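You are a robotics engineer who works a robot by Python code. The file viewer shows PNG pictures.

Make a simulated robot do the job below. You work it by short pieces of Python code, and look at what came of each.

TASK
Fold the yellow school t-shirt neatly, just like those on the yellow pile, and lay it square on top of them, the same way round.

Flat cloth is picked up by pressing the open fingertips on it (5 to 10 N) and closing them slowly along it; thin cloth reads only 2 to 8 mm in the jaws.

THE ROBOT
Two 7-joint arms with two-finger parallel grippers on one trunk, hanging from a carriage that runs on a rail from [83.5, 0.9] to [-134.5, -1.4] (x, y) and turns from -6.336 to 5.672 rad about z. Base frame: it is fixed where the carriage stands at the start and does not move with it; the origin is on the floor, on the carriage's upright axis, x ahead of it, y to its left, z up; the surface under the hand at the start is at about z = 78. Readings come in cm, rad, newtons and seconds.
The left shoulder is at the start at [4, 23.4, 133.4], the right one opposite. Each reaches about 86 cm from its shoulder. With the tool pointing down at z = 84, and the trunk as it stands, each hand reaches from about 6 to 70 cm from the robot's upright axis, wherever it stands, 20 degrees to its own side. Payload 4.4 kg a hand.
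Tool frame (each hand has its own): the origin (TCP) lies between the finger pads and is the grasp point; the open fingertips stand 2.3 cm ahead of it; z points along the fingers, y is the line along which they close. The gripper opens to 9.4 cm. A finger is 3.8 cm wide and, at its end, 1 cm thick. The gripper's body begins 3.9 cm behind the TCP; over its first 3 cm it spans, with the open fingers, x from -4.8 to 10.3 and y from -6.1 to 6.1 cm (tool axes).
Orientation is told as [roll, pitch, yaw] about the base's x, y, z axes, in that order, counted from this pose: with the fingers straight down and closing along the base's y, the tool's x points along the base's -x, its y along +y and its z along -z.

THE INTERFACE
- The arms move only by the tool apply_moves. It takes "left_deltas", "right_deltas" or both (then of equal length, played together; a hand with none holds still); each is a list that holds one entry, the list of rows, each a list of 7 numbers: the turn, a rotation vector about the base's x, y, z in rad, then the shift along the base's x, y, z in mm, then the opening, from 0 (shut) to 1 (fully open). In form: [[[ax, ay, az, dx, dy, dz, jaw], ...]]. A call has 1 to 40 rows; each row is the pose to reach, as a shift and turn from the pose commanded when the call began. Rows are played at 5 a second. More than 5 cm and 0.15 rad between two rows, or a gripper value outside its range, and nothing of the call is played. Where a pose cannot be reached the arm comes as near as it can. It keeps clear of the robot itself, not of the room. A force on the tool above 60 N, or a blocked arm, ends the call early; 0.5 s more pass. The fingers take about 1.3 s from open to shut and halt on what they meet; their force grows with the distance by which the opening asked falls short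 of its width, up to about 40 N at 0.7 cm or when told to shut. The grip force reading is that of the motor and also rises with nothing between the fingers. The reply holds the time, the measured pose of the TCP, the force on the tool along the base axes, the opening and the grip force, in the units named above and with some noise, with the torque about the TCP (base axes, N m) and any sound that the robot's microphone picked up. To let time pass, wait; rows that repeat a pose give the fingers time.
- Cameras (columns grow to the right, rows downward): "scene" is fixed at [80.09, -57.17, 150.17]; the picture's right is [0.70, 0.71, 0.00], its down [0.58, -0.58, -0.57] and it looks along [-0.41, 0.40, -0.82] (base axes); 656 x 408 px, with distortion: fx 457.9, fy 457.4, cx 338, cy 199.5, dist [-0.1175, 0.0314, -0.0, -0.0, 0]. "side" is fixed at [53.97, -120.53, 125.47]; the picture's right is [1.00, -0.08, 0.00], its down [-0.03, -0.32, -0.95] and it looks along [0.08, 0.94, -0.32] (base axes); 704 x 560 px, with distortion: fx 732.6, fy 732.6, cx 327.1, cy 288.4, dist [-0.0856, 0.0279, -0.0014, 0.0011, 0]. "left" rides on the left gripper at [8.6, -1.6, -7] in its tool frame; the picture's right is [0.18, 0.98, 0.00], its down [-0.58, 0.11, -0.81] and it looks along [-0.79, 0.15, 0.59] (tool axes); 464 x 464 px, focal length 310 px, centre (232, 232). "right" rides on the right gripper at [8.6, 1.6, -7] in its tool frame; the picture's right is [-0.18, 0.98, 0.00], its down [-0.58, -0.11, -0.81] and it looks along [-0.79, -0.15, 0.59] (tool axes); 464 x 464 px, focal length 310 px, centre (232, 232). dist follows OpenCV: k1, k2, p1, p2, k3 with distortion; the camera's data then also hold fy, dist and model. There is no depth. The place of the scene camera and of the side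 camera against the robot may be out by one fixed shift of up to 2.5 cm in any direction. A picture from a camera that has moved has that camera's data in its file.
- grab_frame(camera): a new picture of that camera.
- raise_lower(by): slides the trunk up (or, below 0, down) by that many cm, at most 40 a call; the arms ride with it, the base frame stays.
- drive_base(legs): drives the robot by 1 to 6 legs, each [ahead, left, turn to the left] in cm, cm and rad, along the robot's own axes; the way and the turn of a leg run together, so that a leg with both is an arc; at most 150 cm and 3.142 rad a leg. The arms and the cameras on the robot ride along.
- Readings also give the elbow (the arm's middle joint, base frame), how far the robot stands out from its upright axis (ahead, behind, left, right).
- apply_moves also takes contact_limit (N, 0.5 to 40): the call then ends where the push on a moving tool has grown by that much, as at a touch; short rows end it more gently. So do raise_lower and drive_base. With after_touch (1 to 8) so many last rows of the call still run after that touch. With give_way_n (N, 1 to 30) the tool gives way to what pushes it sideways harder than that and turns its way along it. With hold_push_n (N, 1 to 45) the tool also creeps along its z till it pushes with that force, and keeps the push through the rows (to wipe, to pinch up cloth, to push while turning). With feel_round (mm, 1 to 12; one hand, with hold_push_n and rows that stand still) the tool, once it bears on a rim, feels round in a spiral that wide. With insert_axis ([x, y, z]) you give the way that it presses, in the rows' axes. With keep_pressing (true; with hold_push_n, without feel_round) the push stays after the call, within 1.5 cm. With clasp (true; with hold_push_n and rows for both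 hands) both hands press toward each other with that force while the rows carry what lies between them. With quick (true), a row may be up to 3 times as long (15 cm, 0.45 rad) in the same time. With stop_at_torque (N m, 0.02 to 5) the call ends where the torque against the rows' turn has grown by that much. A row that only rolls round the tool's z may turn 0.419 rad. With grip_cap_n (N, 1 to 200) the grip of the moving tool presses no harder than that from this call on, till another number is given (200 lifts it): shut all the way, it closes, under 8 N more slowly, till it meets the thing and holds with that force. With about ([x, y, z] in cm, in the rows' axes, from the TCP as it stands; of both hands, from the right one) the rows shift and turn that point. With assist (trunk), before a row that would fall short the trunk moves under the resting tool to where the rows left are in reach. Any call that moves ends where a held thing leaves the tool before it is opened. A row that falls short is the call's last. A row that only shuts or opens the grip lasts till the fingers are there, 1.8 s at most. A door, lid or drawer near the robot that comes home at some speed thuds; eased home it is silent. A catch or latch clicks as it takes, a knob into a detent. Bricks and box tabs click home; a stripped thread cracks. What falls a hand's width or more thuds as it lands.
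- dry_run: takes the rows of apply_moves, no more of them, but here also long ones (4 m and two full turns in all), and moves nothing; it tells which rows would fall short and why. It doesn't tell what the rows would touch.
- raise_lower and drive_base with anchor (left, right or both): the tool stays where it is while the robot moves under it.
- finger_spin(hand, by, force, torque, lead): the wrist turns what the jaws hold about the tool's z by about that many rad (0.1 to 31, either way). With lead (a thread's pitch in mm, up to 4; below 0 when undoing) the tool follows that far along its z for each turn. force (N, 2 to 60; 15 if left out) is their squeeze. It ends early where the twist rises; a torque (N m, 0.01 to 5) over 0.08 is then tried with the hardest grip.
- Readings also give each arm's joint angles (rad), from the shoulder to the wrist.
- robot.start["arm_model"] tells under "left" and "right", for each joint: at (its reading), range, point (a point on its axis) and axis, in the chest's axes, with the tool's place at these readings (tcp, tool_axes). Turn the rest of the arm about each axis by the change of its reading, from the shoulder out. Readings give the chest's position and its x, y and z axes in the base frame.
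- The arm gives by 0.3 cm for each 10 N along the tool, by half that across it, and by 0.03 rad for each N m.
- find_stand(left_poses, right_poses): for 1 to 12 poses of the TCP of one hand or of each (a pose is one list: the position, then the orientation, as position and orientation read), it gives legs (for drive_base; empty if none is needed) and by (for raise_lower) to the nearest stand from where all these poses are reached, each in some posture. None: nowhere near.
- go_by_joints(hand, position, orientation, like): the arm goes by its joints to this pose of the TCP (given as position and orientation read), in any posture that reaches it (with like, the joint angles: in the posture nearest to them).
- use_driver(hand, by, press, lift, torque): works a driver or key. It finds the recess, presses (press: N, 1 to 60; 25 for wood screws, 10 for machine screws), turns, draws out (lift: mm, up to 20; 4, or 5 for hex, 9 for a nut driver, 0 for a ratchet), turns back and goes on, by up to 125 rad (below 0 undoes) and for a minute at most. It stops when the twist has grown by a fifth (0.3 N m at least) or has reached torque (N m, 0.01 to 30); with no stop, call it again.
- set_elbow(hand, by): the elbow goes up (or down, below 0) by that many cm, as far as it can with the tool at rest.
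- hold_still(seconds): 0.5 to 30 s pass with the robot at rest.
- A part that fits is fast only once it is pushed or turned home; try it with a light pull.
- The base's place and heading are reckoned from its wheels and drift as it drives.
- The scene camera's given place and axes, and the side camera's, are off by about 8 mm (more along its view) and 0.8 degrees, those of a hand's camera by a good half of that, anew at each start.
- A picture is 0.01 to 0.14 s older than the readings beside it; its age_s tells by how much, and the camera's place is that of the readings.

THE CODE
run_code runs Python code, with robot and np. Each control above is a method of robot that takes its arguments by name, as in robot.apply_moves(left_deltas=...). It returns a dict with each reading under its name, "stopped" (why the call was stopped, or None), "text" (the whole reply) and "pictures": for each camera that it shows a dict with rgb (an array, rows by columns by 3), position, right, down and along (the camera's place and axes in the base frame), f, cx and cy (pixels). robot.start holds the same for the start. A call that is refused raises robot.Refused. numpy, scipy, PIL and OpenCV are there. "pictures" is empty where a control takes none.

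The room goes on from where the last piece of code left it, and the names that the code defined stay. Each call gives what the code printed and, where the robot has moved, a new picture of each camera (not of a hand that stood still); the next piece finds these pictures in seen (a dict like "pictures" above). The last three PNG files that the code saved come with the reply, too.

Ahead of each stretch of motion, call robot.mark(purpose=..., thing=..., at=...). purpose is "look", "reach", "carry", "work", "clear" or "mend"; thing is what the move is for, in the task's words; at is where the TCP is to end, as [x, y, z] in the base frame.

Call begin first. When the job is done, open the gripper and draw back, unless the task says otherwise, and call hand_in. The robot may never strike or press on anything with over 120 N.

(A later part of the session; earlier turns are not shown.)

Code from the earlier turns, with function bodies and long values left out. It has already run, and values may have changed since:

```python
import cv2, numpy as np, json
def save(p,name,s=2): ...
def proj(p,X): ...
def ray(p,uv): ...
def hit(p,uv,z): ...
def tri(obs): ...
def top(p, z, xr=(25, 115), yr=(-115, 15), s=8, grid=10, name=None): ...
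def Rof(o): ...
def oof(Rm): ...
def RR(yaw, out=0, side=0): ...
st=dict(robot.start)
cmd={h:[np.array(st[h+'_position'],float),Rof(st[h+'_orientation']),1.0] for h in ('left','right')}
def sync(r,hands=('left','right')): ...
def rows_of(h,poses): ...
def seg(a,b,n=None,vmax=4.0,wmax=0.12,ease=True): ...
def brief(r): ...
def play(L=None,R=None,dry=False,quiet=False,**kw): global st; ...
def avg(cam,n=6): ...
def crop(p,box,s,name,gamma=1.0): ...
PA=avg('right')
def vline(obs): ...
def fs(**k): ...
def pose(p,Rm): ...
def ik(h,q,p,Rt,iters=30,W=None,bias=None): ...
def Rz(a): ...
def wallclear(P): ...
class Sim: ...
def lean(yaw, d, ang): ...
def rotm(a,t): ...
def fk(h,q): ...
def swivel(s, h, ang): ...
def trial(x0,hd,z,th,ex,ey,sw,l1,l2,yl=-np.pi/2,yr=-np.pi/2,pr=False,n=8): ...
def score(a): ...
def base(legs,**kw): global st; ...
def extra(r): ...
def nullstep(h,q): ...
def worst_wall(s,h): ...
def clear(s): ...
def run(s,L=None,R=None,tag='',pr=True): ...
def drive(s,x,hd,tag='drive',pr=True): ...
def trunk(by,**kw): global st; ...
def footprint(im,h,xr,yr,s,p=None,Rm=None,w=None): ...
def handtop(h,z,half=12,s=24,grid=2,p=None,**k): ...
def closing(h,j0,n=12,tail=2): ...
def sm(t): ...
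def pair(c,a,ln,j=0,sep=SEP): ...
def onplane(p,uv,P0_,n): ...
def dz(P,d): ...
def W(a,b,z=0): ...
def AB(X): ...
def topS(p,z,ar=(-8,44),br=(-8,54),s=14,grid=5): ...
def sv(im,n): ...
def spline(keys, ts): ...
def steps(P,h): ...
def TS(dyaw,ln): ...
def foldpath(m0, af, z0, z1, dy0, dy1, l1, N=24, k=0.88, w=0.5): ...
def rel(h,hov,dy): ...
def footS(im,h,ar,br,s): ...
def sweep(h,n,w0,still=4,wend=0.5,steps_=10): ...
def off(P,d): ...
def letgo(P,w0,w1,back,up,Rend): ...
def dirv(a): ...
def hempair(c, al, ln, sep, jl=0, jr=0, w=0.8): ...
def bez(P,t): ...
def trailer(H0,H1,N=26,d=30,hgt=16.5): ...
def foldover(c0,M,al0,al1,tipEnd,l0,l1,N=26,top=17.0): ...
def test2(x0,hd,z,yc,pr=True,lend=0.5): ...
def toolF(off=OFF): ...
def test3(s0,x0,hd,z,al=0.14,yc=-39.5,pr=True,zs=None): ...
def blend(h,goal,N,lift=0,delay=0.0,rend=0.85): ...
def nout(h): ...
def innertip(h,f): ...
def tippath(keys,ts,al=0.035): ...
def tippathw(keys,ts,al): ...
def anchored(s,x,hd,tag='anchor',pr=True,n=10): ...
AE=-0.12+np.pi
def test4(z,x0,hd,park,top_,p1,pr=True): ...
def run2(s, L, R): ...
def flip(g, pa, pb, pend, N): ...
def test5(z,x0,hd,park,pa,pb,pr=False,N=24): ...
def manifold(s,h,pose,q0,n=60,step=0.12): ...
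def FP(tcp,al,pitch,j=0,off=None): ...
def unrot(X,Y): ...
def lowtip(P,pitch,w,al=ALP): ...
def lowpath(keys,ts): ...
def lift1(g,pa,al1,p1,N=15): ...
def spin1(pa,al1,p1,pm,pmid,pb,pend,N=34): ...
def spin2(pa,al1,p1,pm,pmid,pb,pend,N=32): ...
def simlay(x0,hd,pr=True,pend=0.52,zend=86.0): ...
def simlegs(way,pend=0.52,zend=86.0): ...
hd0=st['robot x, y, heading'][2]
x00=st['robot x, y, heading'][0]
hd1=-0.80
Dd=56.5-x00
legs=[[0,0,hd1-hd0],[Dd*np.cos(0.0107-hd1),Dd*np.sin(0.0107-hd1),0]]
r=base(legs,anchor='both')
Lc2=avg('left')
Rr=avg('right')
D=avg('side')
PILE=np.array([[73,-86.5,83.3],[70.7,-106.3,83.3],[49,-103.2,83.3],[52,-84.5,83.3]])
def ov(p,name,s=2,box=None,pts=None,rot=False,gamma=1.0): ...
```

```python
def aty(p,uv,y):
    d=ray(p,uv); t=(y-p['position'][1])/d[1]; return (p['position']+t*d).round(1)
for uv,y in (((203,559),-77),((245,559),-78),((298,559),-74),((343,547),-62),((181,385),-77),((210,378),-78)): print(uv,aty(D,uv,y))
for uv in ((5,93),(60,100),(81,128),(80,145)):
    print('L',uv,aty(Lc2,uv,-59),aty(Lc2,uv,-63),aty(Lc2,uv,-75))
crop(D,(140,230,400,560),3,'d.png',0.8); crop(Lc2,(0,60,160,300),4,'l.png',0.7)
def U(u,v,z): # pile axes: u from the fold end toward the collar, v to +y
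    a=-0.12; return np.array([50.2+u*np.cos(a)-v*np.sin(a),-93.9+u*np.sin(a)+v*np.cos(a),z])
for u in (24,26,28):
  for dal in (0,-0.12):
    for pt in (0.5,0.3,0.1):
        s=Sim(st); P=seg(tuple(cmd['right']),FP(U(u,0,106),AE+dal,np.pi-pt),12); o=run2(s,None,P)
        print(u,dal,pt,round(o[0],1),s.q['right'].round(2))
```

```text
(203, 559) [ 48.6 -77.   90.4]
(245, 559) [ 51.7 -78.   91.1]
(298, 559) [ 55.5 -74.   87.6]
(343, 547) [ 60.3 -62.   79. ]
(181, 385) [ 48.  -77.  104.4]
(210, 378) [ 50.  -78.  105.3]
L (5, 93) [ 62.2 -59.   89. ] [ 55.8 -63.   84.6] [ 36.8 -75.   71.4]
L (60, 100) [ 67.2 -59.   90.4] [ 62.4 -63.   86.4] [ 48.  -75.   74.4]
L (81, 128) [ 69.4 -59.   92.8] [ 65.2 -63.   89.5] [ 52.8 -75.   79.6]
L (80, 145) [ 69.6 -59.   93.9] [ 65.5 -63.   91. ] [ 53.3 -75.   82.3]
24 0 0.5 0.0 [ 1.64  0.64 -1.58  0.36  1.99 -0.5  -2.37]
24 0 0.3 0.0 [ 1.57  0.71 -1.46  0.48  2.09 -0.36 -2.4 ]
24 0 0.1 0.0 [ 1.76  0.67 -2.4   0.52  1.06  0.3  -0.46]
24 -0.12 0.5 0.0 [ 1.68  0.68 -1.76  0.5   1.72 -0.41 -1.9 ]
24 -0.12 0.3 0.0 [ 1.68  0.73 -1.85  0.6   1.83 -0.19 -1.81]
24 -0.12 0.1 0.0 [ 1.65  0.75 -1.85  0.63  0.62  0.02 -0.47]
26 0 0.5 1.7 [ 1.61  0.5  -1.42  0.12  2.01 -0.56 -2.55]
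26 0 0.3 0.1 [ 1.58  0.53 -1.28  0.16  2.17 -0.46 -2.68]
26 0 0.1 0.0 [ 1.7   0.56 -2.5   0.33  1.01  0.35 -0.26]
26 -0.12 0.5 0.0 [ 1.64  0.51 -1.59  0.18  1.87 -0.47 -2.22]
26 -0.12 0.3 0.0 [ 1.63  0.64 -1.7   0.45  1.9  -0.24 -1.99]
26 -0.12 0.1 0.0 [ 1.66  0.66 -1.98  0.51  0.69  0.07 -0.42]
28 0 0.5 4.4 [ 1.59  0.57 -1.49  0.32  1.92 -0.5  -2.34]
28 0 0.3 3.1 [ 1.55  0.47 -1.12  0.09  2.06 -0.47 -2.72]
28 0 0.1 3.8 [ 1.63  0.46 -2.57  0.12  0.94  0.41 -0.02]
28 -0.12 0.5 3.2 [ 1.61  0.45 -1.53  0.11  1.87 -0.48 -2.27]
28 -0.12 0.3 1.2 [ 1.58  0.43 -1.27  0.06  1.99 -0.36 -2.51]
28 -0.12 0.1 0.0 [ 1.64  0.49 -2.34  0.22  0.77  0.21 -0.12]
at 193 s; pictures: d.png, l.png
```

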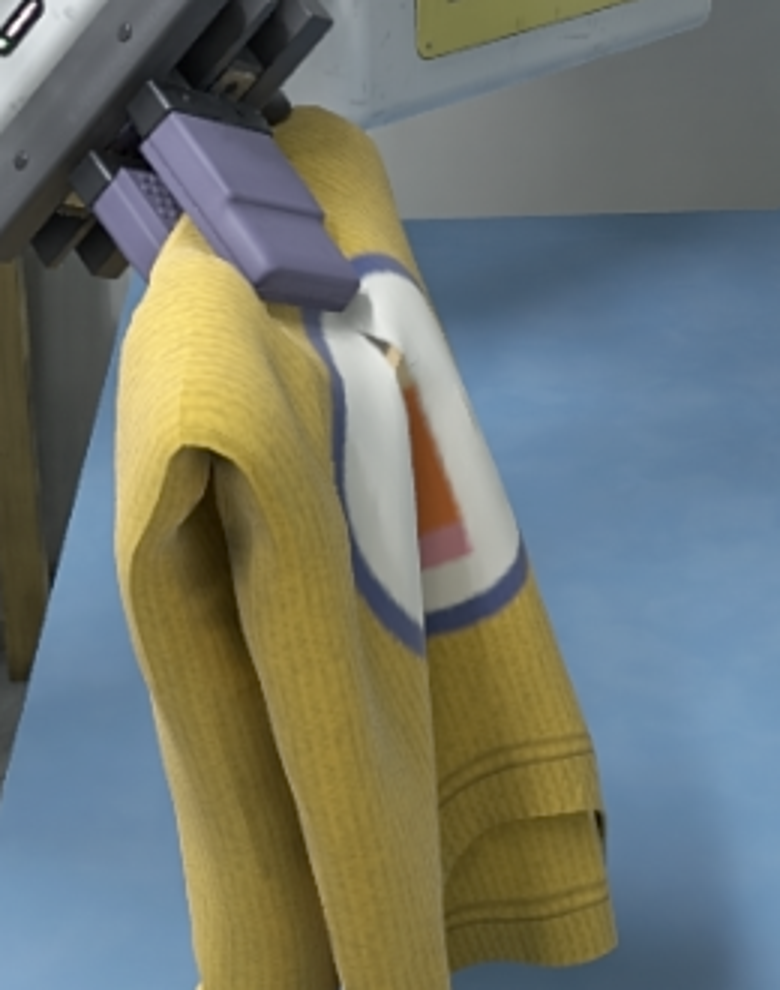

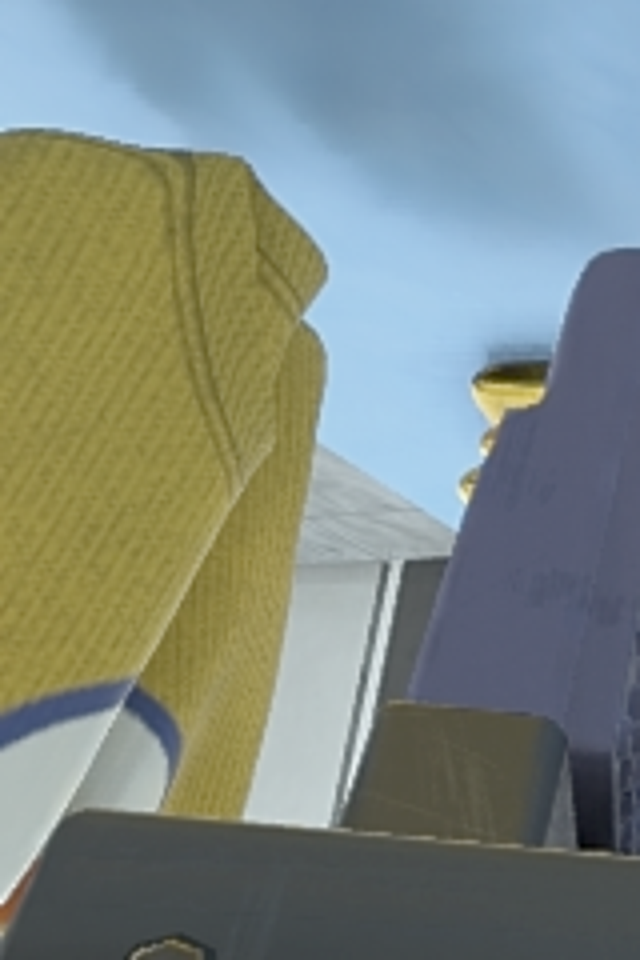

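```python
for a,b in (((345,545),(60,99)),((345,545),(81,127)),((340,500),(69,168)),((282,447),(33,231)),((315,415),(33,231)),((282,447),(44,250))):
    X,e=tri([(D,a),(Lc2,b)]); print(a,b,X.round(1),np.round(e,2))
# right camera: hem corners
for uv in ((443,192),(432,228),(463,180),(463,70)):
    print(uv,[hit(Rr,uv,z).round(1) for z in (83,85)])
print(proj(Rr,np.array([[50,-59,83],[50,-68,83],[50,-77,83.]])))
print(proj(Lc2,np.array([[56,-63,83],[56,-73,83],[52,-59,83.],[52,-77,83]])))
```

```text
(345, 545) (60, 99) [ 59.5 -66.2  83.1] [0.71 0.71]
(345, 545) (81, 127) [ 59.6 -68.7  84.7] [0.23 0.23]
(340, 500) (69, 168) [ 59.2 -68.7  89.3] [0.2 0.2]
(282, 447) (33, 231) [ 54.6 -70.3  95.5] [0.02 0.02]
(315, 415) (33, 231) [ 57.5 -67.6  96.5] [0.21 0.21]
(282, 447) (44, 250) [ 54.4 -72.4  96.9] [0.18 0.18]
(443, 192) [array([ 53.6, -64.7,  83. ]), array([ 52.7, -65. ,  85. ])]
(432, 228) [array([ 54.8, -61.5,  83. ]), array([ 53.8, -62.1,  85. ])]
(463, 180) [array([ 52. , -65.5,  83. ]), array([ 51.3, -65.8,  85. ])]
(463, 70) [array([ 51.4, -73.7,  83. ]), array([ 50.6, -73.4,  85. ])]
[[501.5132365  260.37954258]
 [492.37491273 143.21460194]
 [482.02624104  10.53146049]]
[[ 11.22057168  78.11736793]
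 [ 85.98880708 139.34382195]
 [-69.46781316  49.47936492]
 [ 81.58670078 158.58691383]]
at 193 s; pictures: none, as the robot has not moved
```

```python
def camof(h,P):
    p,Rm,_=P; sg=-1 if h=='left' else 1
    c=dict(Lc2 if h=='left' else Rr); 
    c['position']=np.array(p)+Rm@[8.6,1.6*sg,-7]; c['right']=Rm@[-0.18*sg,0.98,0]; c['down']=Rm@[-0.58,-0.11*sg,-0.81]; c['along']=Rm@[-0.79,-0.15*sg,0.59]
    return c
for pos,yaw,o in (((80,-57,103),-2.0,0.6),((78,-58,104),-1.95,0.55),((76,-58,104),-1.9,0.55)):
    P=(np.array(pos,float),RR(yaw,o),1.0); c=camof('left',P); s=Sim(st); e=s.run(seg(tuple(cmd['left']),P,6),None)
    print(proj(c,np.vstack([PILE,[U(24,0,104),U(28,0,81),U(12,0,94),U(1.3,0,86)]])).round(0).tolist(),s.q['left'].round(2))
c0=tuple(cmd['right'])
keys=[c0,FP([59,-76.5,109],AE-0.03,np.pi-0.67),FP(U(21.5,2.2,108.7),AE-0.08,np.pi-0.58),FP(U(24.3,0,106.3),AE-0.08,np.pi-0.54),FP(U(24,-0.3,104.3),AE-0.06,np.pi-0.52)]
PO=spline(keys,[0,7,15,20,24]); print(steps(PO,'right'))
PL=seg(tuple(cmd['left']),(np.array([79,-57,104.]),RR(-1.95,0.57),1.0),12)
s=Sim(st); print(run2(s,PL,PO),s.q['right'].round(2),s.q['left'].round(2))
keys=[PO[-1],FP(U(18,-0.3,100),AE-0.02,np.pi-0.5),FP(U(11,-0.3,93.5),AE,np.pi-0.5),FP(U(5,-0.3,88.3),AE,np.pi-0.5),FP(U(1.3,-0.3,86),AE,np.pi-0.5)]
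PY=spline(keys,[0,5,10,15,20]); print(run2(s,None,PY),s.q['right'].round(2))
r=play(PL,PO,dry=True)
r=play(None,PO[1::2]+PY,dry=True)
```

```text
err 0.0 wall/arms/trunk/table/worstwall [ 5. 24. 10. 23.  9.] lim (0.14, 2) (9, 0) elb [ 94. -18. 110.] [ 14. -43. 105.]
[[257.0, 93.0], [265.0, 143.0], [160.0, 136.0], [116.0, 91.0], [263.0, 247.0], [301.0, 111.0], [199.0, 182.0], [146.0, 133.0]] [ 1.62 -0.18 -1.37  1.04  1.51 -1.16  0.01]
           err 0.0 wall/arms/trunk/table/worstwall [ 5. 22. 10. 23. 11.] lim (0.13, 2) (9, 0) elb [ 92. -20. 112.] [ 14. -43. 105.]
[[257.0, 95.0], [260.0, 149.0], [153.0, 142.0], [111.0, 91.0], [262.0, 253.0], [298.0, 116.0], [195.0, 186.0], [139.0, 136.0]] [ 1.67 -0.27 -1.38  0.94  1.52 -1.21  0.05]
           err 0.0 wall/arms/trunk/table/worstwall [ 5. 20.  9. 23. 12.] lim (0.11, 2) (9, 0) elb [ 91. -20. 112.] [ 14. -43. 105.]
[[261.0, 94.0], [258.0, 148.0], [149.0, 139.0], [110.0, 86.0], [262.0, 253.0], [298.0, 116.0], [194.0, 185.0], [137.0, 133.0]] [ 1.68 -0.29 -1.4   0.96  1.49 -1.2   0.16]
(np.float64(3.3), np.float64(0.015))
(np.float64(0.002695651660264887), array([ 5.35672904, 15.25463143,  9.6485168 , 23.01968278,  9.47513666]), 0.33, np.float64(0.16227695833242461)) [ 1.61  0.64 -1.56  0.38  1.82 -0.46 -2.2 ] [ 1.69 -0.2  -1.44  1.03  1.57 -1.15  0.08]
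(np.float64(0.0017888261273180286), array([ 5.35672904, 18.05038386, 10.07851385,  7.61020816,  9.47513666]), 0.18, np.float64(0.10541323508016348)) [ 0.93  1.15 -1.    0.88  2.25 -0.32 -2.82]
every row is in reach
every row is in reach
at 197 s; pictures: scene, side
```

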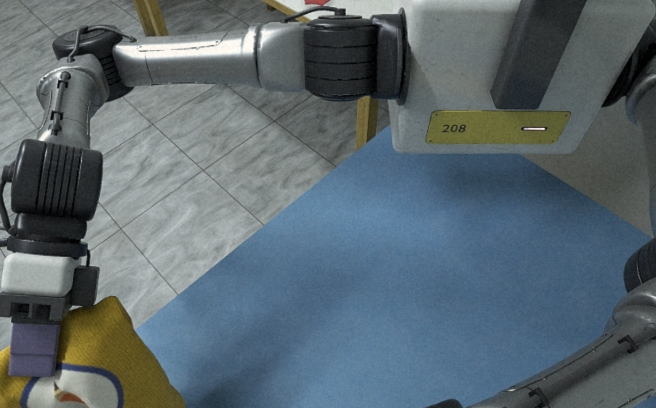

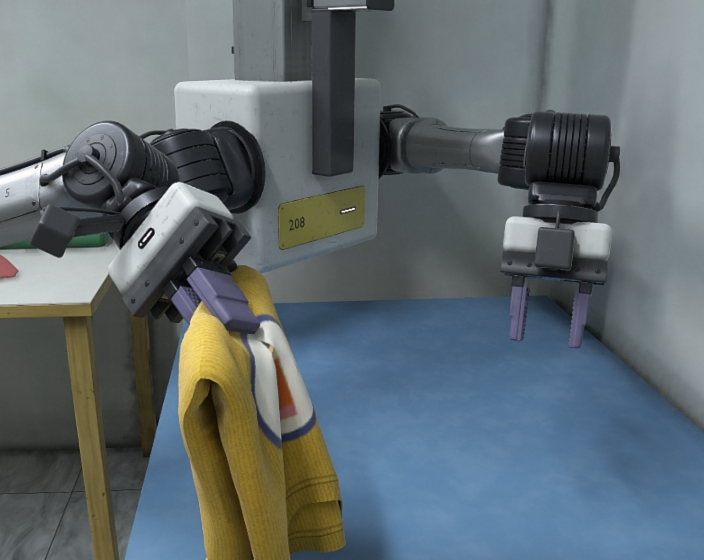

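```python
robot.mark(purpose="carry",thing="folded yellow school t-shirt",at=[float(x) for x in PO[-1][0].round(1)])
r=play(PL,PO); extra(r); print(r['right_joint angles'])
Lc=avg('left'); Rr=avg('right')
ov(Lc,'l.png',4,(70,30,370,290),rot=True); ov(Rr,'r.png',2)
```

```text
t 202.5 stopped None
left [79.05, -57.04, 104.03] [-0.003, -0.564, -1.944] F [2.5, 2.2, -1.1] w 9.4 g 0.0 elb [93.0, -18.9, 110.8]
right [74.04, -97.07, 104.31] [-1.15, 0.312, 0.796] F [0.2, 0.9, 2.2] w 0.53 g 39.4 elb [52.3, -55.1, 109.0]
  ! stops so far: 1
[1.6, 0.609, -1.477, 0.316, 1.812, -0.487, -2.279]
at 205 s; pictures: scene, right, left, side, l.png, r.png
```

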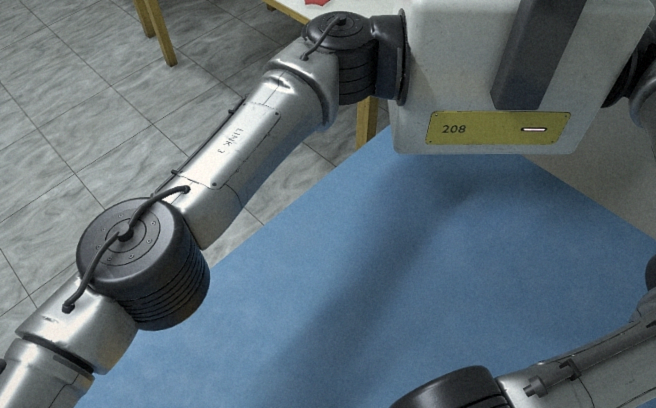

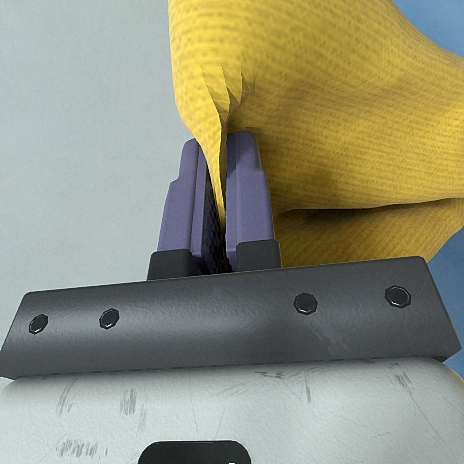

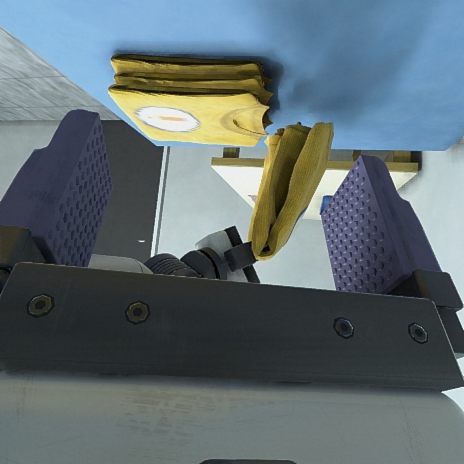

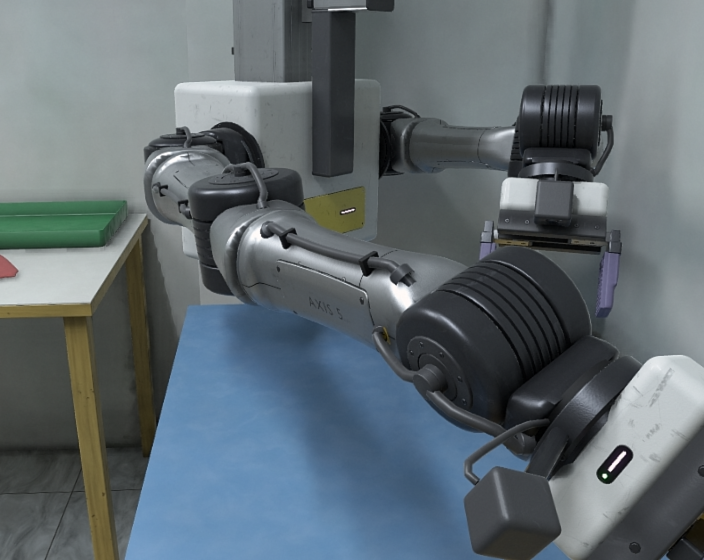

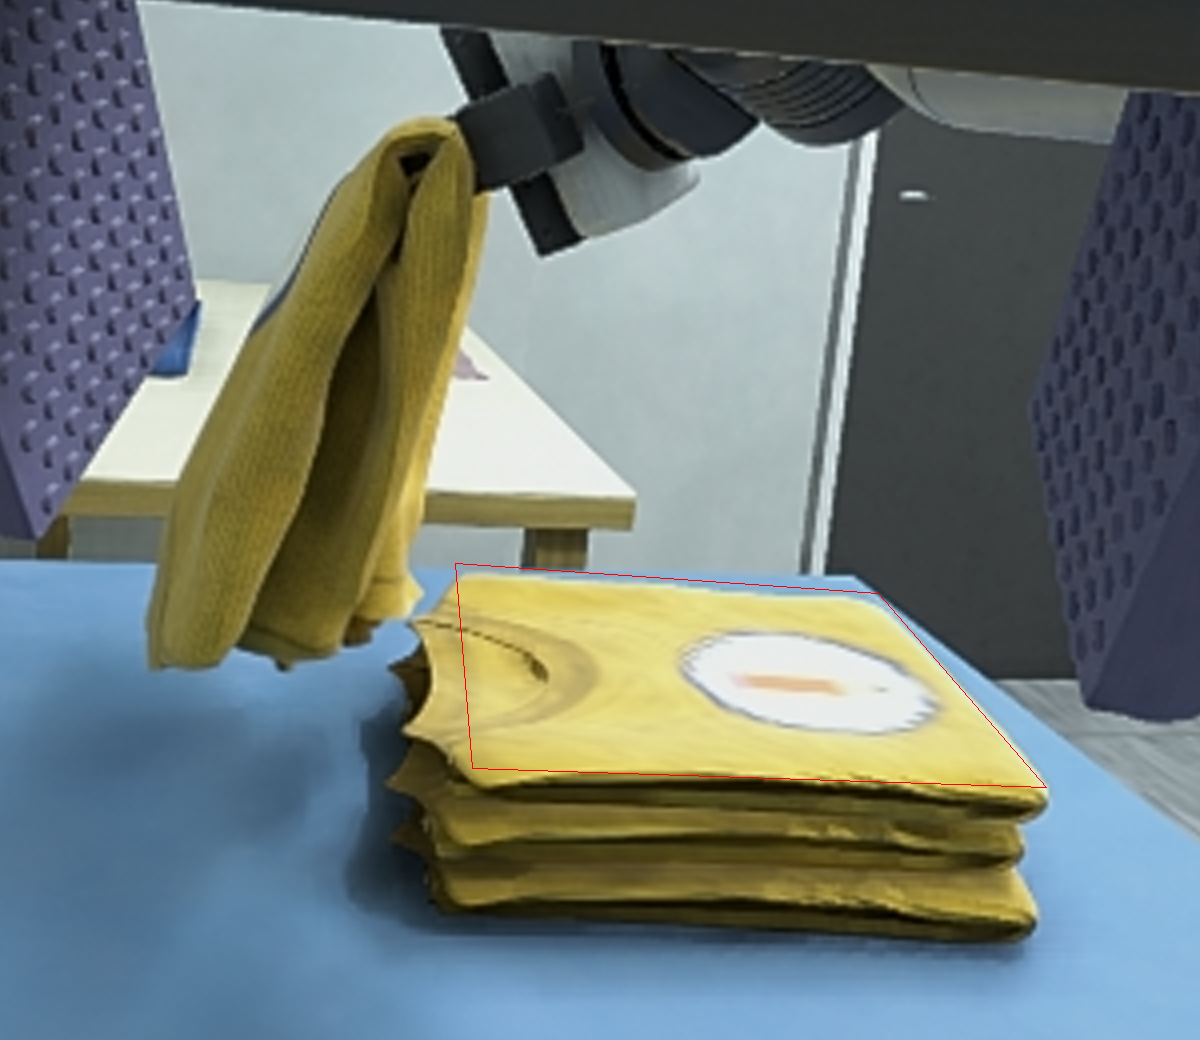

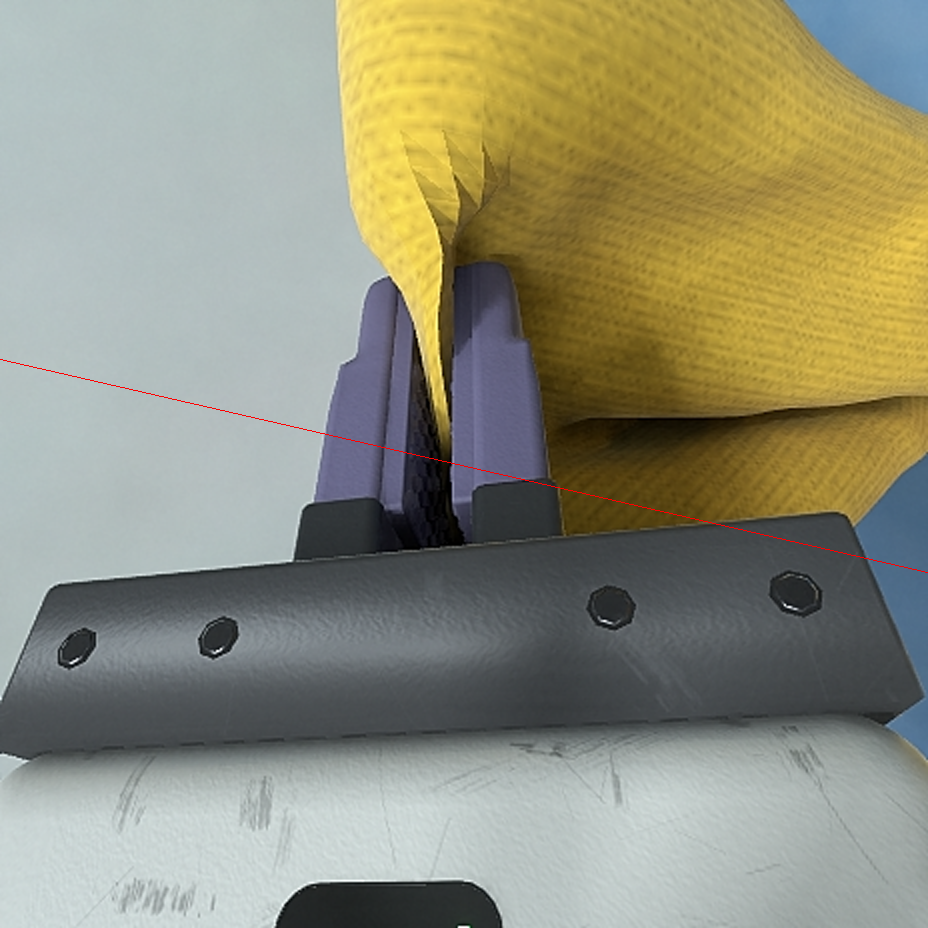

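```python
def unrot(u,v,box=(70,30,370,290),s=4): return (box[2]-u/s-0.5, box[3]-v/s-0.5)
for nm,uv,ys in (('near shoulder',(215,665),(-88,-90,-92)),('collar tip',(155,668),(-92,-95,-98)),('near hem',(330,655),(-89,-91,-93)),('far hem',(415,605),(-102,-105)),('mid',(283,668),(-97,-101)),('near fold corner',(425,120),(-86,-87,-88)),('pile near tip',(403,733),(-90,-91)),('pile far tip',(412,622),(-101,-102))):
    print(nm,[aty(Lc,unrot(*uv),y).tolist() for y in ys])
print(proj(Lc,np.array([st['right_position']])))
for nm,uv in (('near tip',(403,733)),('far tip',(412,622)),('near corner',(480,785)),('near fold corner',(1045,795)),('far corner',(462,577)),('far fold',(870,600))):
    print(nm,hit(Lc,unrot(*uv),83.0).round(1))
```

```text
near shoulder [[81.9, -88.0, 86.3], [81.9, -90.0, 85.4], [81.9, -92.0, 84.5]]
collar tip [[84.0, -92.0, 84.4], [84.2, -95.0, 83.0], [84.4, -98.0, 81.6]]
near hem [[78.0, -89.0, 86.2], [77.8, -91.0, 85.3], [77.7, -93.0, 84.5]]
far hem [[73.2, -102.0, 82.9], [72.8, -105.0, 81.7]]
mid [[79.2, -97.0, 82.1], [79.0, -101.0, 80.3]]
near fold corner [[76.8, -86.0, 105.2], [76.7, -87.0, 105.2], [76.5, -88.0, 105.3]]
pile near tip [[75.0, -90.0, 82.8], [74.9, -91.0, 82.3]]
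pile far tip [[73.4, -101.0, 82.5], [73.3, -102.0, 82.1]]
[[255.28104527 252.86589249]]
near tip [ 75.1 -89.7  83. ]
far tip [ 73.6 -99.7  83. ]
near corner [ 72.8 -86.   83. ]
near fold corner [ 52.  -84.6  83. ]
far corner [  70.5 -105.3   83. ]
far fold [  49.5 -103.1   83. ]
at 205 s; pictures: none, as the robot has not moved
```

```python
keys=[tuple(cmd['right']),FP(U(21,-0.2,101.6),AE-0.04,np.pi-0.5),FP(U(15.5,0,97.2),AE-0.01,np.pi-0.48),FP(U(8,0,90.6),AE,np.pi-0.46)]
PY=spline(keys,[0,5,10,18]); print(steps(PY,'right'))
s=Sim(st); print(run2(s,None,PY),s.q['right'].round(2))
robot.mark(purpose="carry",thing="folded yellow school t-shirt",at=[float(x) for x in U(1.3,0,86).round(1)])
r=play(None,PY); extra(r); print(r['right_joint angles'])
Lc=avg('left'); Rr=avg('right')
ov(Lc,'l.png',5,(90,40,330,240),rot=True)
```

```text
(np.float64(1.5), np.float64(0.008))
(np.float64(0.0009072862107507283), array([ 5.35672904, 16.90729082, 10.00449923, 11.75749664,  9.93236896]), 0.4, np.float64(0.11393810022512402)) [ 1.18  1.1  -1.26  0.9   2.07 -0.27 -2.52]
t 209.1 stopped None
left [79.01, -57.05, 104.02] [-0.003, -0.565, -1.944] F [2.0, 0.7, -1.9] w 9.4 g 0.2 elb [93.0, -18.9, 110.8]
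right [58.06, -94.87, 90.61] [-1.203, 0.278, 0.836] F [1.6, 1.8, 1.2] w 0.53 g 40.0 elb [33.5, -54.6, 100.9]
  ! stops so far: 1
[1.161, 1.089, -1.222, 0.885, 2.061, -0.278, -2.532]
at 212 s; pictures: scene, right, side, l.png
```

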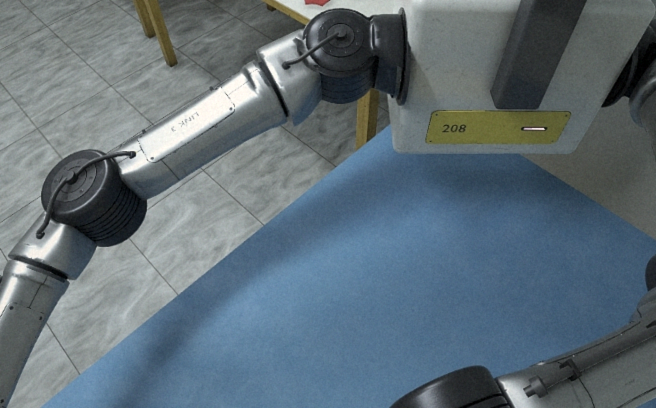

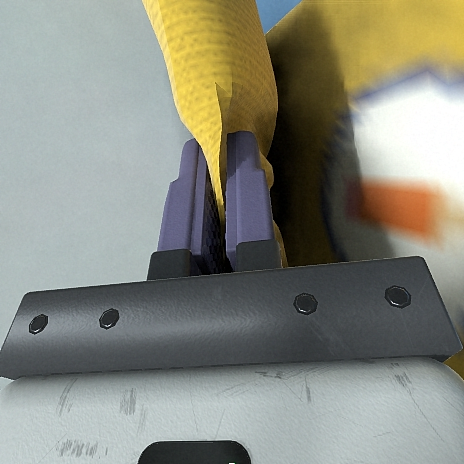

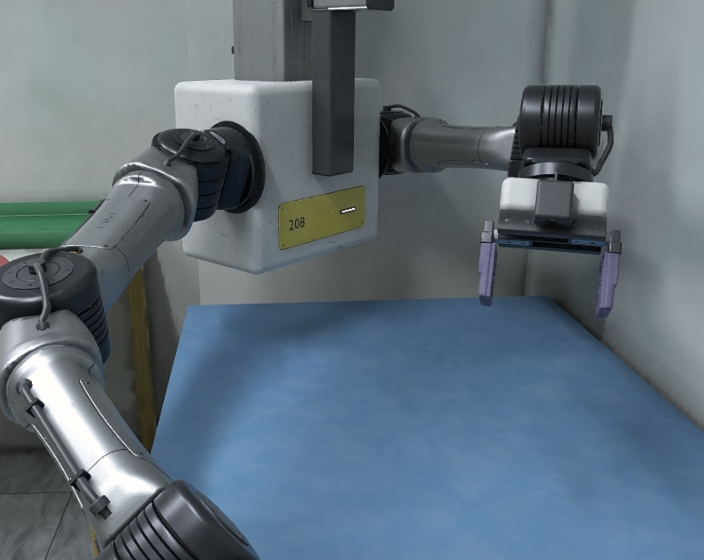

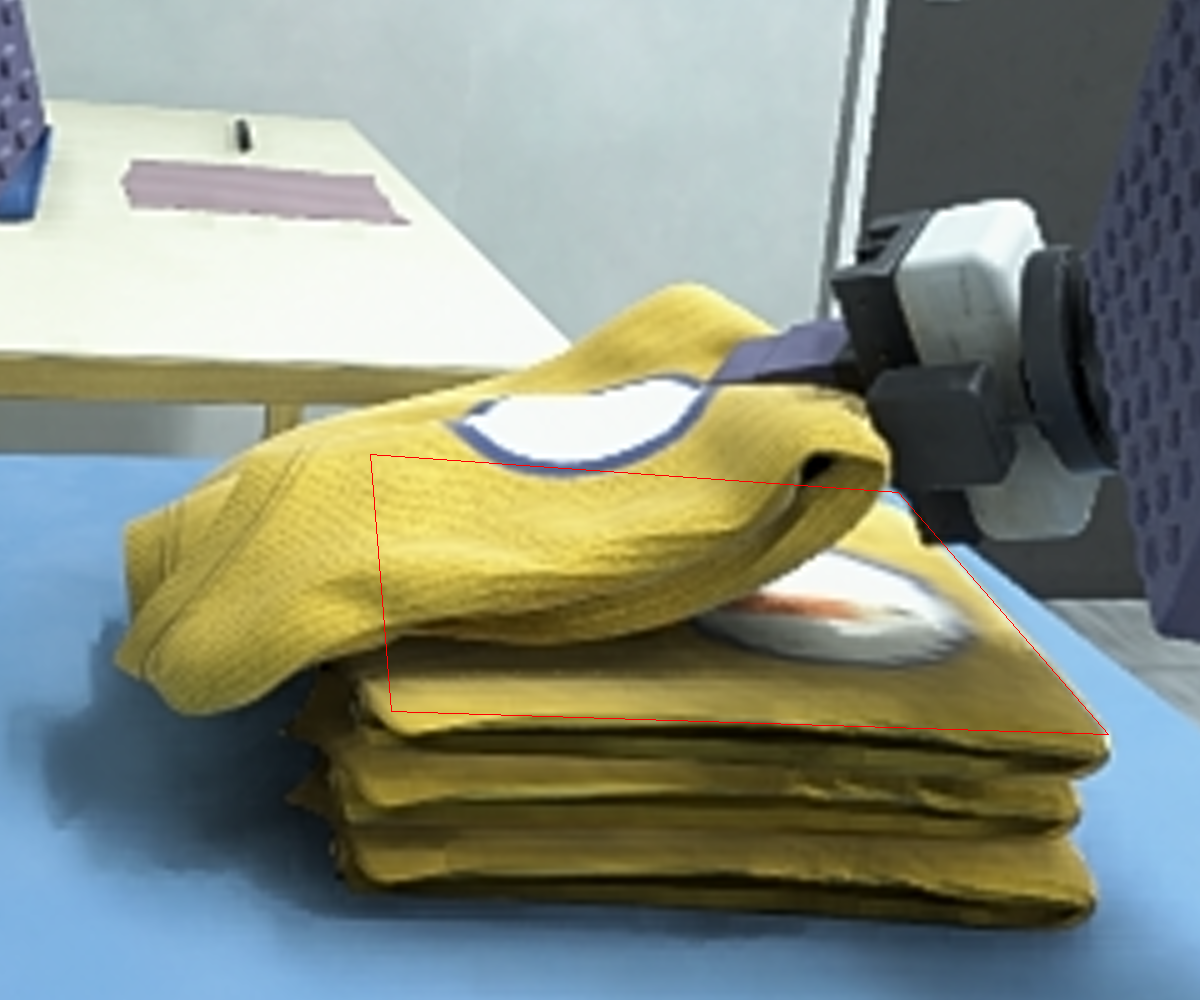

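```python
def uv_(X):
    a=-0.12; d=np.array(X)[...,:2]-[50.2,-93.9]
    return np.round([d[0]*np.cos(a)+d[1]*np.sin(a),-d[0]*np.sin(a)+d[1]*np.cos(a),X[2]],1)
bx=(90,40,330,240)
for nm,uv,zs in (('near edge low',(560,645),(83.3,84,85)),('near edge 2',(400,628),(83.3,84,85)),('near edge 3',(700,612),(84,85,86,87)),('shoulder',(195,712),(81,82,83,84)),('fold corner',(850,470),(88,89,90,91)),('far fold corner',(690,287),(90,91,92,93)),('tip',(118,660),(81,82,83,84)),('far tip',(125,530),(82,83,84,85)),('print end',(450,425),(86,87,88))):
    print(nm,[uv_(hit(Lc,unrot(*uv,bx,5),z)).tolist() for z in zs])
ov(Rr,'r.png',2)
im=top(Lc,84.5,(42,88),(-115,-78),s=20,grid=5); sv(im,'t.png')
print(Rr['position'],uv_(Rr['position']))
```

```text
near edge low [[16.4, 5.6, 83.3], [16.7, 7.1, 84.0], [17.1, 9.2, 85.0]]
near edge 2 [[21.3, 5.1, 83.3], [21.4, 6.5, 84.0], [21.6, 8.6, 85.0]]
near edge 3 [[11.8, 4.4, 84.0], [12.4, 6.6, 85.0], [13.1, 8.8, 86.0], [13.7, 11.0, 87.0]]
shoulder [[27.2, 6.3, 81.0], [27.2, 8.2, 82.0], [27.1, 10.0, 83.0], [27.0, 11.8, 84.0]]
fold corner [[6.4, 1.7, 88.0], [7.5, 4.6, 89.0], [8.6, 7.4, 90.0], [9.7, 10.3, 91.0]]
far fold corner [[8.3, -14.8, 90.0], [9.4, -10.4, 91.0], [10.6, -6.1, 92.0], [11.7, -1.8, 93.0]]
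tip [[29.9, 3.4, 81.0], [29.7, 5.4, 82.0], [29.5, 7.3, 83.0], [29.3, 9.3, 84.0]]
far tip [[30.7, -4.2, 82.0], [30.5, -1.8, 83.0], [30.3, 0.6, 84.0], [30.0, 2.9, 85.0]]
print end [[19.2, -6.1, 86.0], [19.5, -3.2, 87.0], [19.8, -0.2, 88.0]]
[ 47.57 -96.06  94.03] [-2.4 -2.5 94. ]
at 212 s; pictures: r.png, t.png
```

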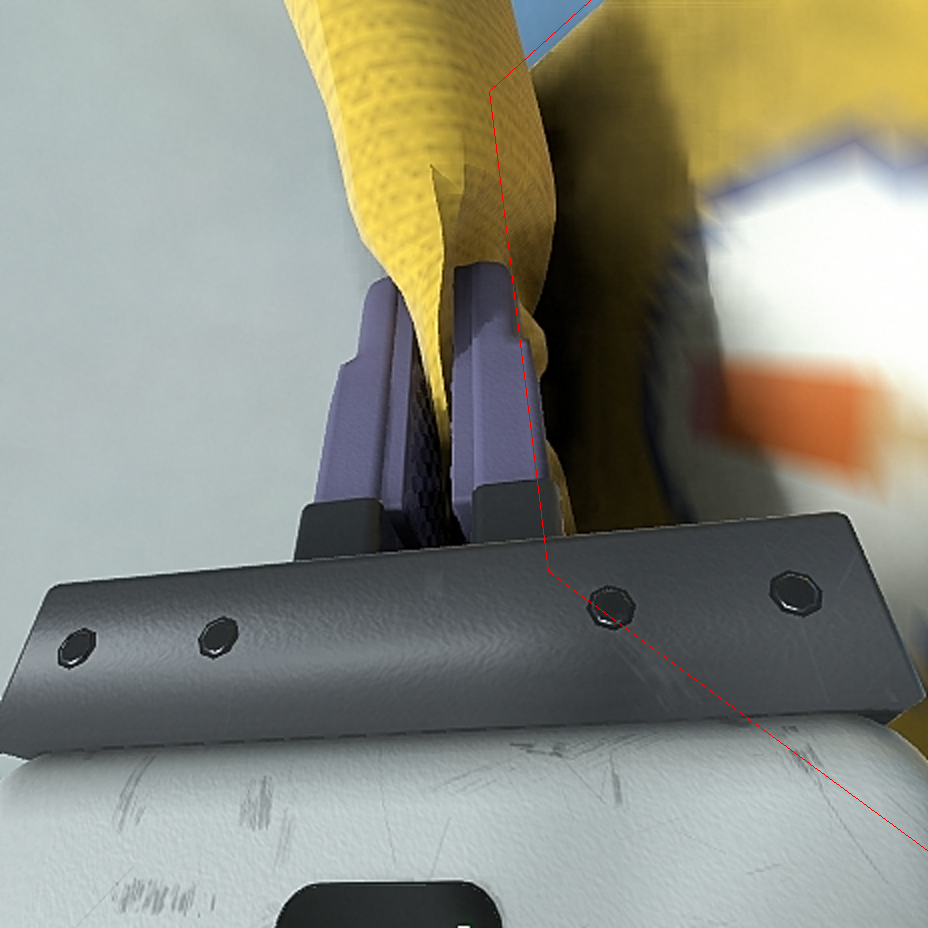

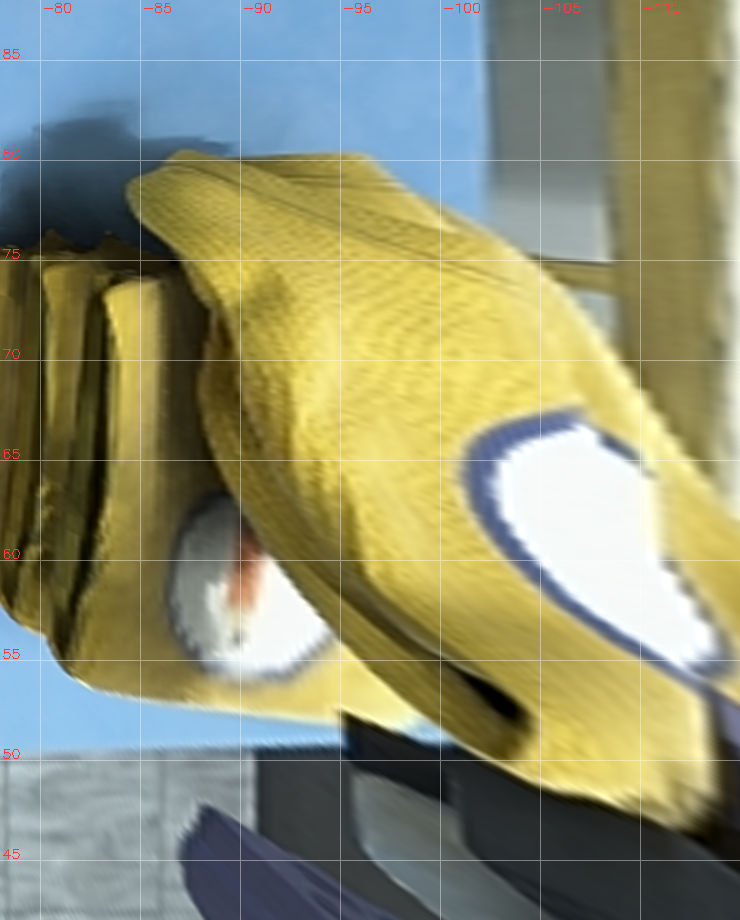

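```python
keys=[tuple(cmd['right']),FP(U(4.6,0.2,88.0),AE,np.pi-0.46),FP(U(1.3,0.3,86.2),AE,np.pi-0.46)]
PY=spline(keys,[0,6,13]); print(steps(PY,'right'))
s=Sim(st); print(run2(s,None,PY),s.q['right'].round(2))
r=play(None,PY,contact_limit=10); extra(r); print(r['right_joint angles'])
Lc=avg('left'); Rr=avg('right')
ov(Lc,'l.png',5,(90,40,330,240),rot=True)
```

```text
(np.float64(0.8), np.float64(0.0))
(np.float64(6.538272565767607e-05), array([ 5.35672904, 31.7023079 , 10.01332335,  7.35692722,  9.91476978]), 0.2, np.float64(0.03585137149375195)) [ 0.84  1.15 -0.88  0.93  2.21 -0.31 -2.8 ]
t 218.5 stopped stopped in row 9 (right hand): the force on the tool changed by as much as was asked; the commanded pose now lies on the row's line, as far along as the tool got
left [78.99, -57.08, 104.03] [-0.003, -0.565, -1.944] F [1.6, 1.2, -0.7] w 9.4 g 0.1 elb [93.0, -18.9, 110.8]
right [53.91, -94.21, 87.63] [-1.199, 0.278, 0.838] F [0.6, 0.9, 2.3] w 0.53 g 39.8 elb [30.9, -53.4, 99.2]
  ! stops so far: 1
  ! stopped in row 9 (right hand): the force on the tool changed by as much as was asked; the commanded pose now lies on the row's line, as far along as the tool got
[0.988, 1.136, -1.061, 0.906, 2.215, -0.286, -2.738]
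at 219 s; pictures: scene, right, side, l.png
```

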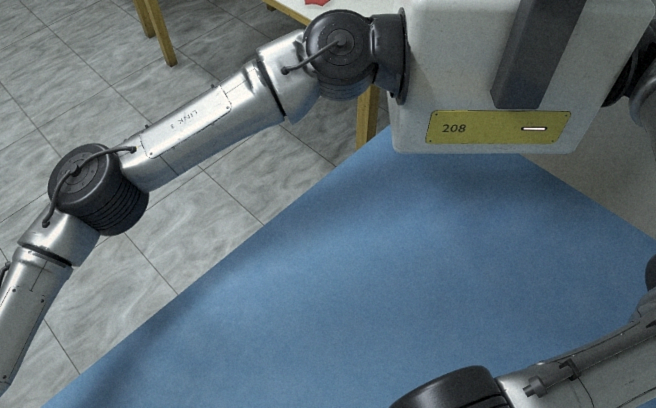

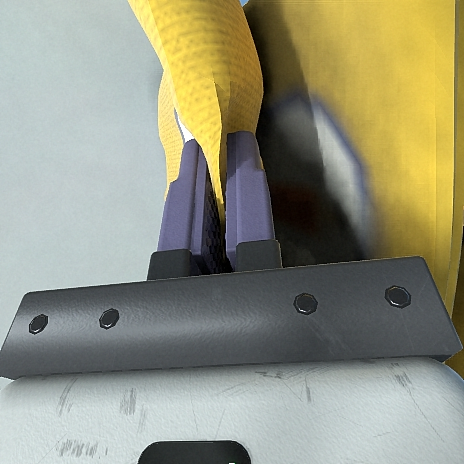

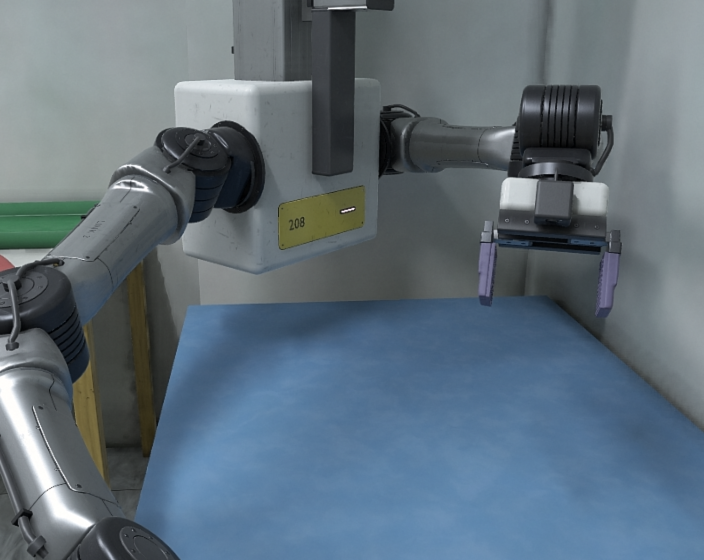

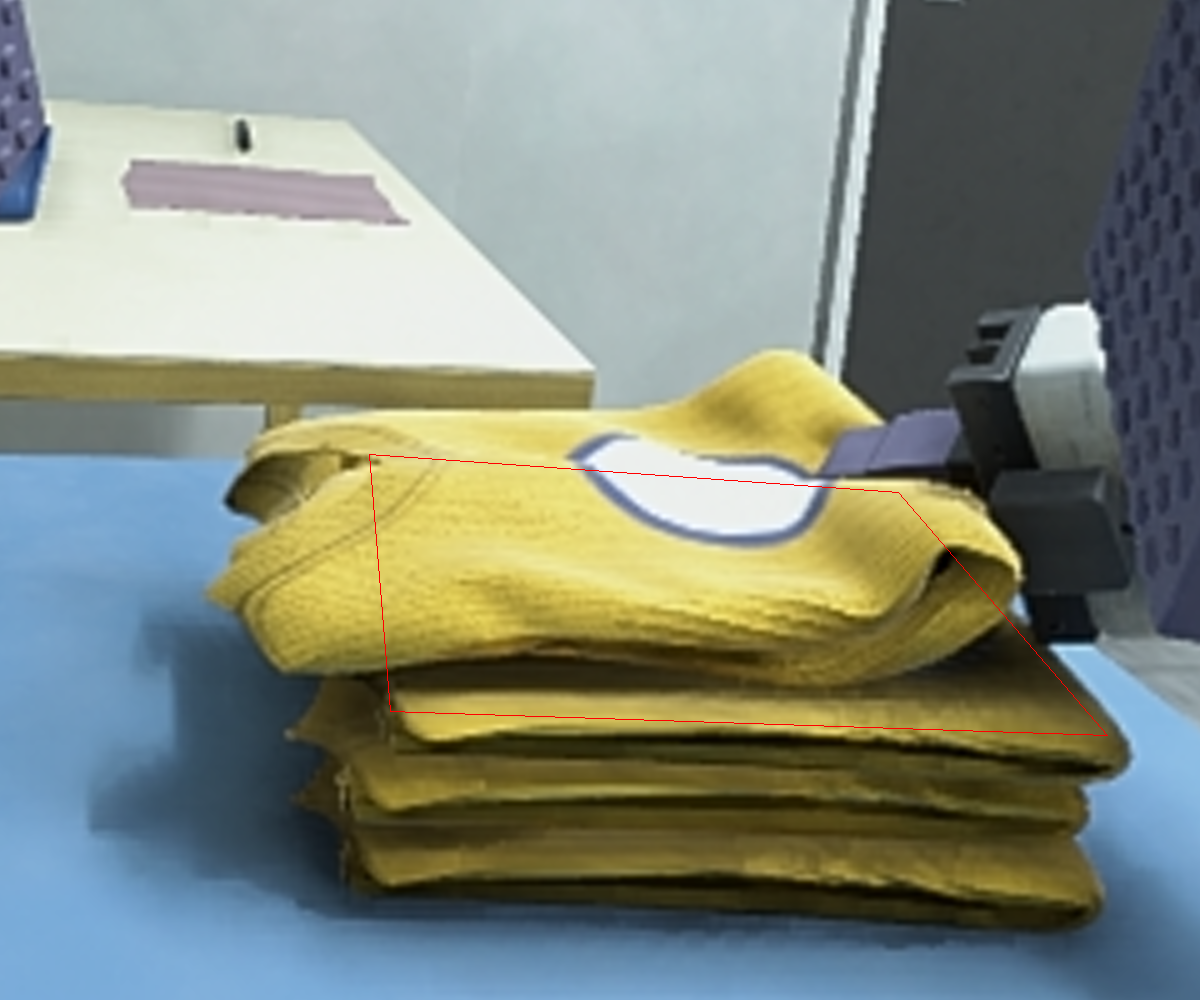

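```python
print(st['text'])
Lc=avg('left',10); Rr=avg('right')
p,Rm,_=cmd['right']
pts=[np.array(st['right_position'])+Rm@[x,y,z] for x in (-2,2) for y in (6.1,) for z in (-3.9,-6.0)]
print([uv_(q).tolist() for q in pts])
ov(Lc,'l.png',10,(90,45,190,175),pts=pts+[st['right_position']],rot=True,gamma=0.7); ov(Rr,'r.png',2,gamma=0.7)
ov(Lc,'l2.png',10,(215,45,315,175),rot=True,gamma=0.7)
```

```text
time_s: 218.5
left_position: [78.99, -57.08, 104.03]
left_orientation: [-0.003, -0.565, -1.944]
left_wrist_force: [1.6, 1.2, -0.7]
left_ft_torque: [-0.13, 0.3, -0.14]
left_width: 9.4
left_grasp_force: 0.1
left_joint angles: [1.63, -0.225, -1.332, 1.004, 1.463, -1.229, 0.07]
left_elbow: [93.0, -18.9, 110.8]
right_position: [53.91, -94.21, 87.63]
right_orientation: [-1.199, 0.278, 0.838]
right_wrist_force: [0.6, 0.9, 2.3]
right_ft_torque: [-0.09, -0.56, -0.59]
right_width: 0.53
right_grasp_force: 39.8
right_joint angles: [0.988, 1.136, -1.061, 0.906, 2.215, -0.286, -2.738]
right_elbow: [30.9, -53.4, 99.2]
right joints allow a turn about the tool's z of: [6.109, -0.349]
trunk travel left (down, up): [-21.6, 55.4]
robot x, y, heading: [56.31, 0.37, -0.784]
stands out: [68.0, 9.0, 30.0, 80.0]
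chest position: [56.39, 0.55, 107.92]
chest axes: [[0.7075, -0.7067, 0.0], [0.7067, 0.7075, -0.0002], [0.0001, 0.0002, 1.0]]
stops so far: 1
stopped in row 9 (right hand): the force on the tool changed by as much as was asked; the commanded pose now lies on the row's line, as far along as the tool got
[[-0.6, 4.1, 83.0], [-2.1, 5.4, 83.7], [-2.8, 1.0, 84.1], [-4.3, 2.3, 84.8]]
at 219 s; pictures: l.png, r.png, l2.png
```

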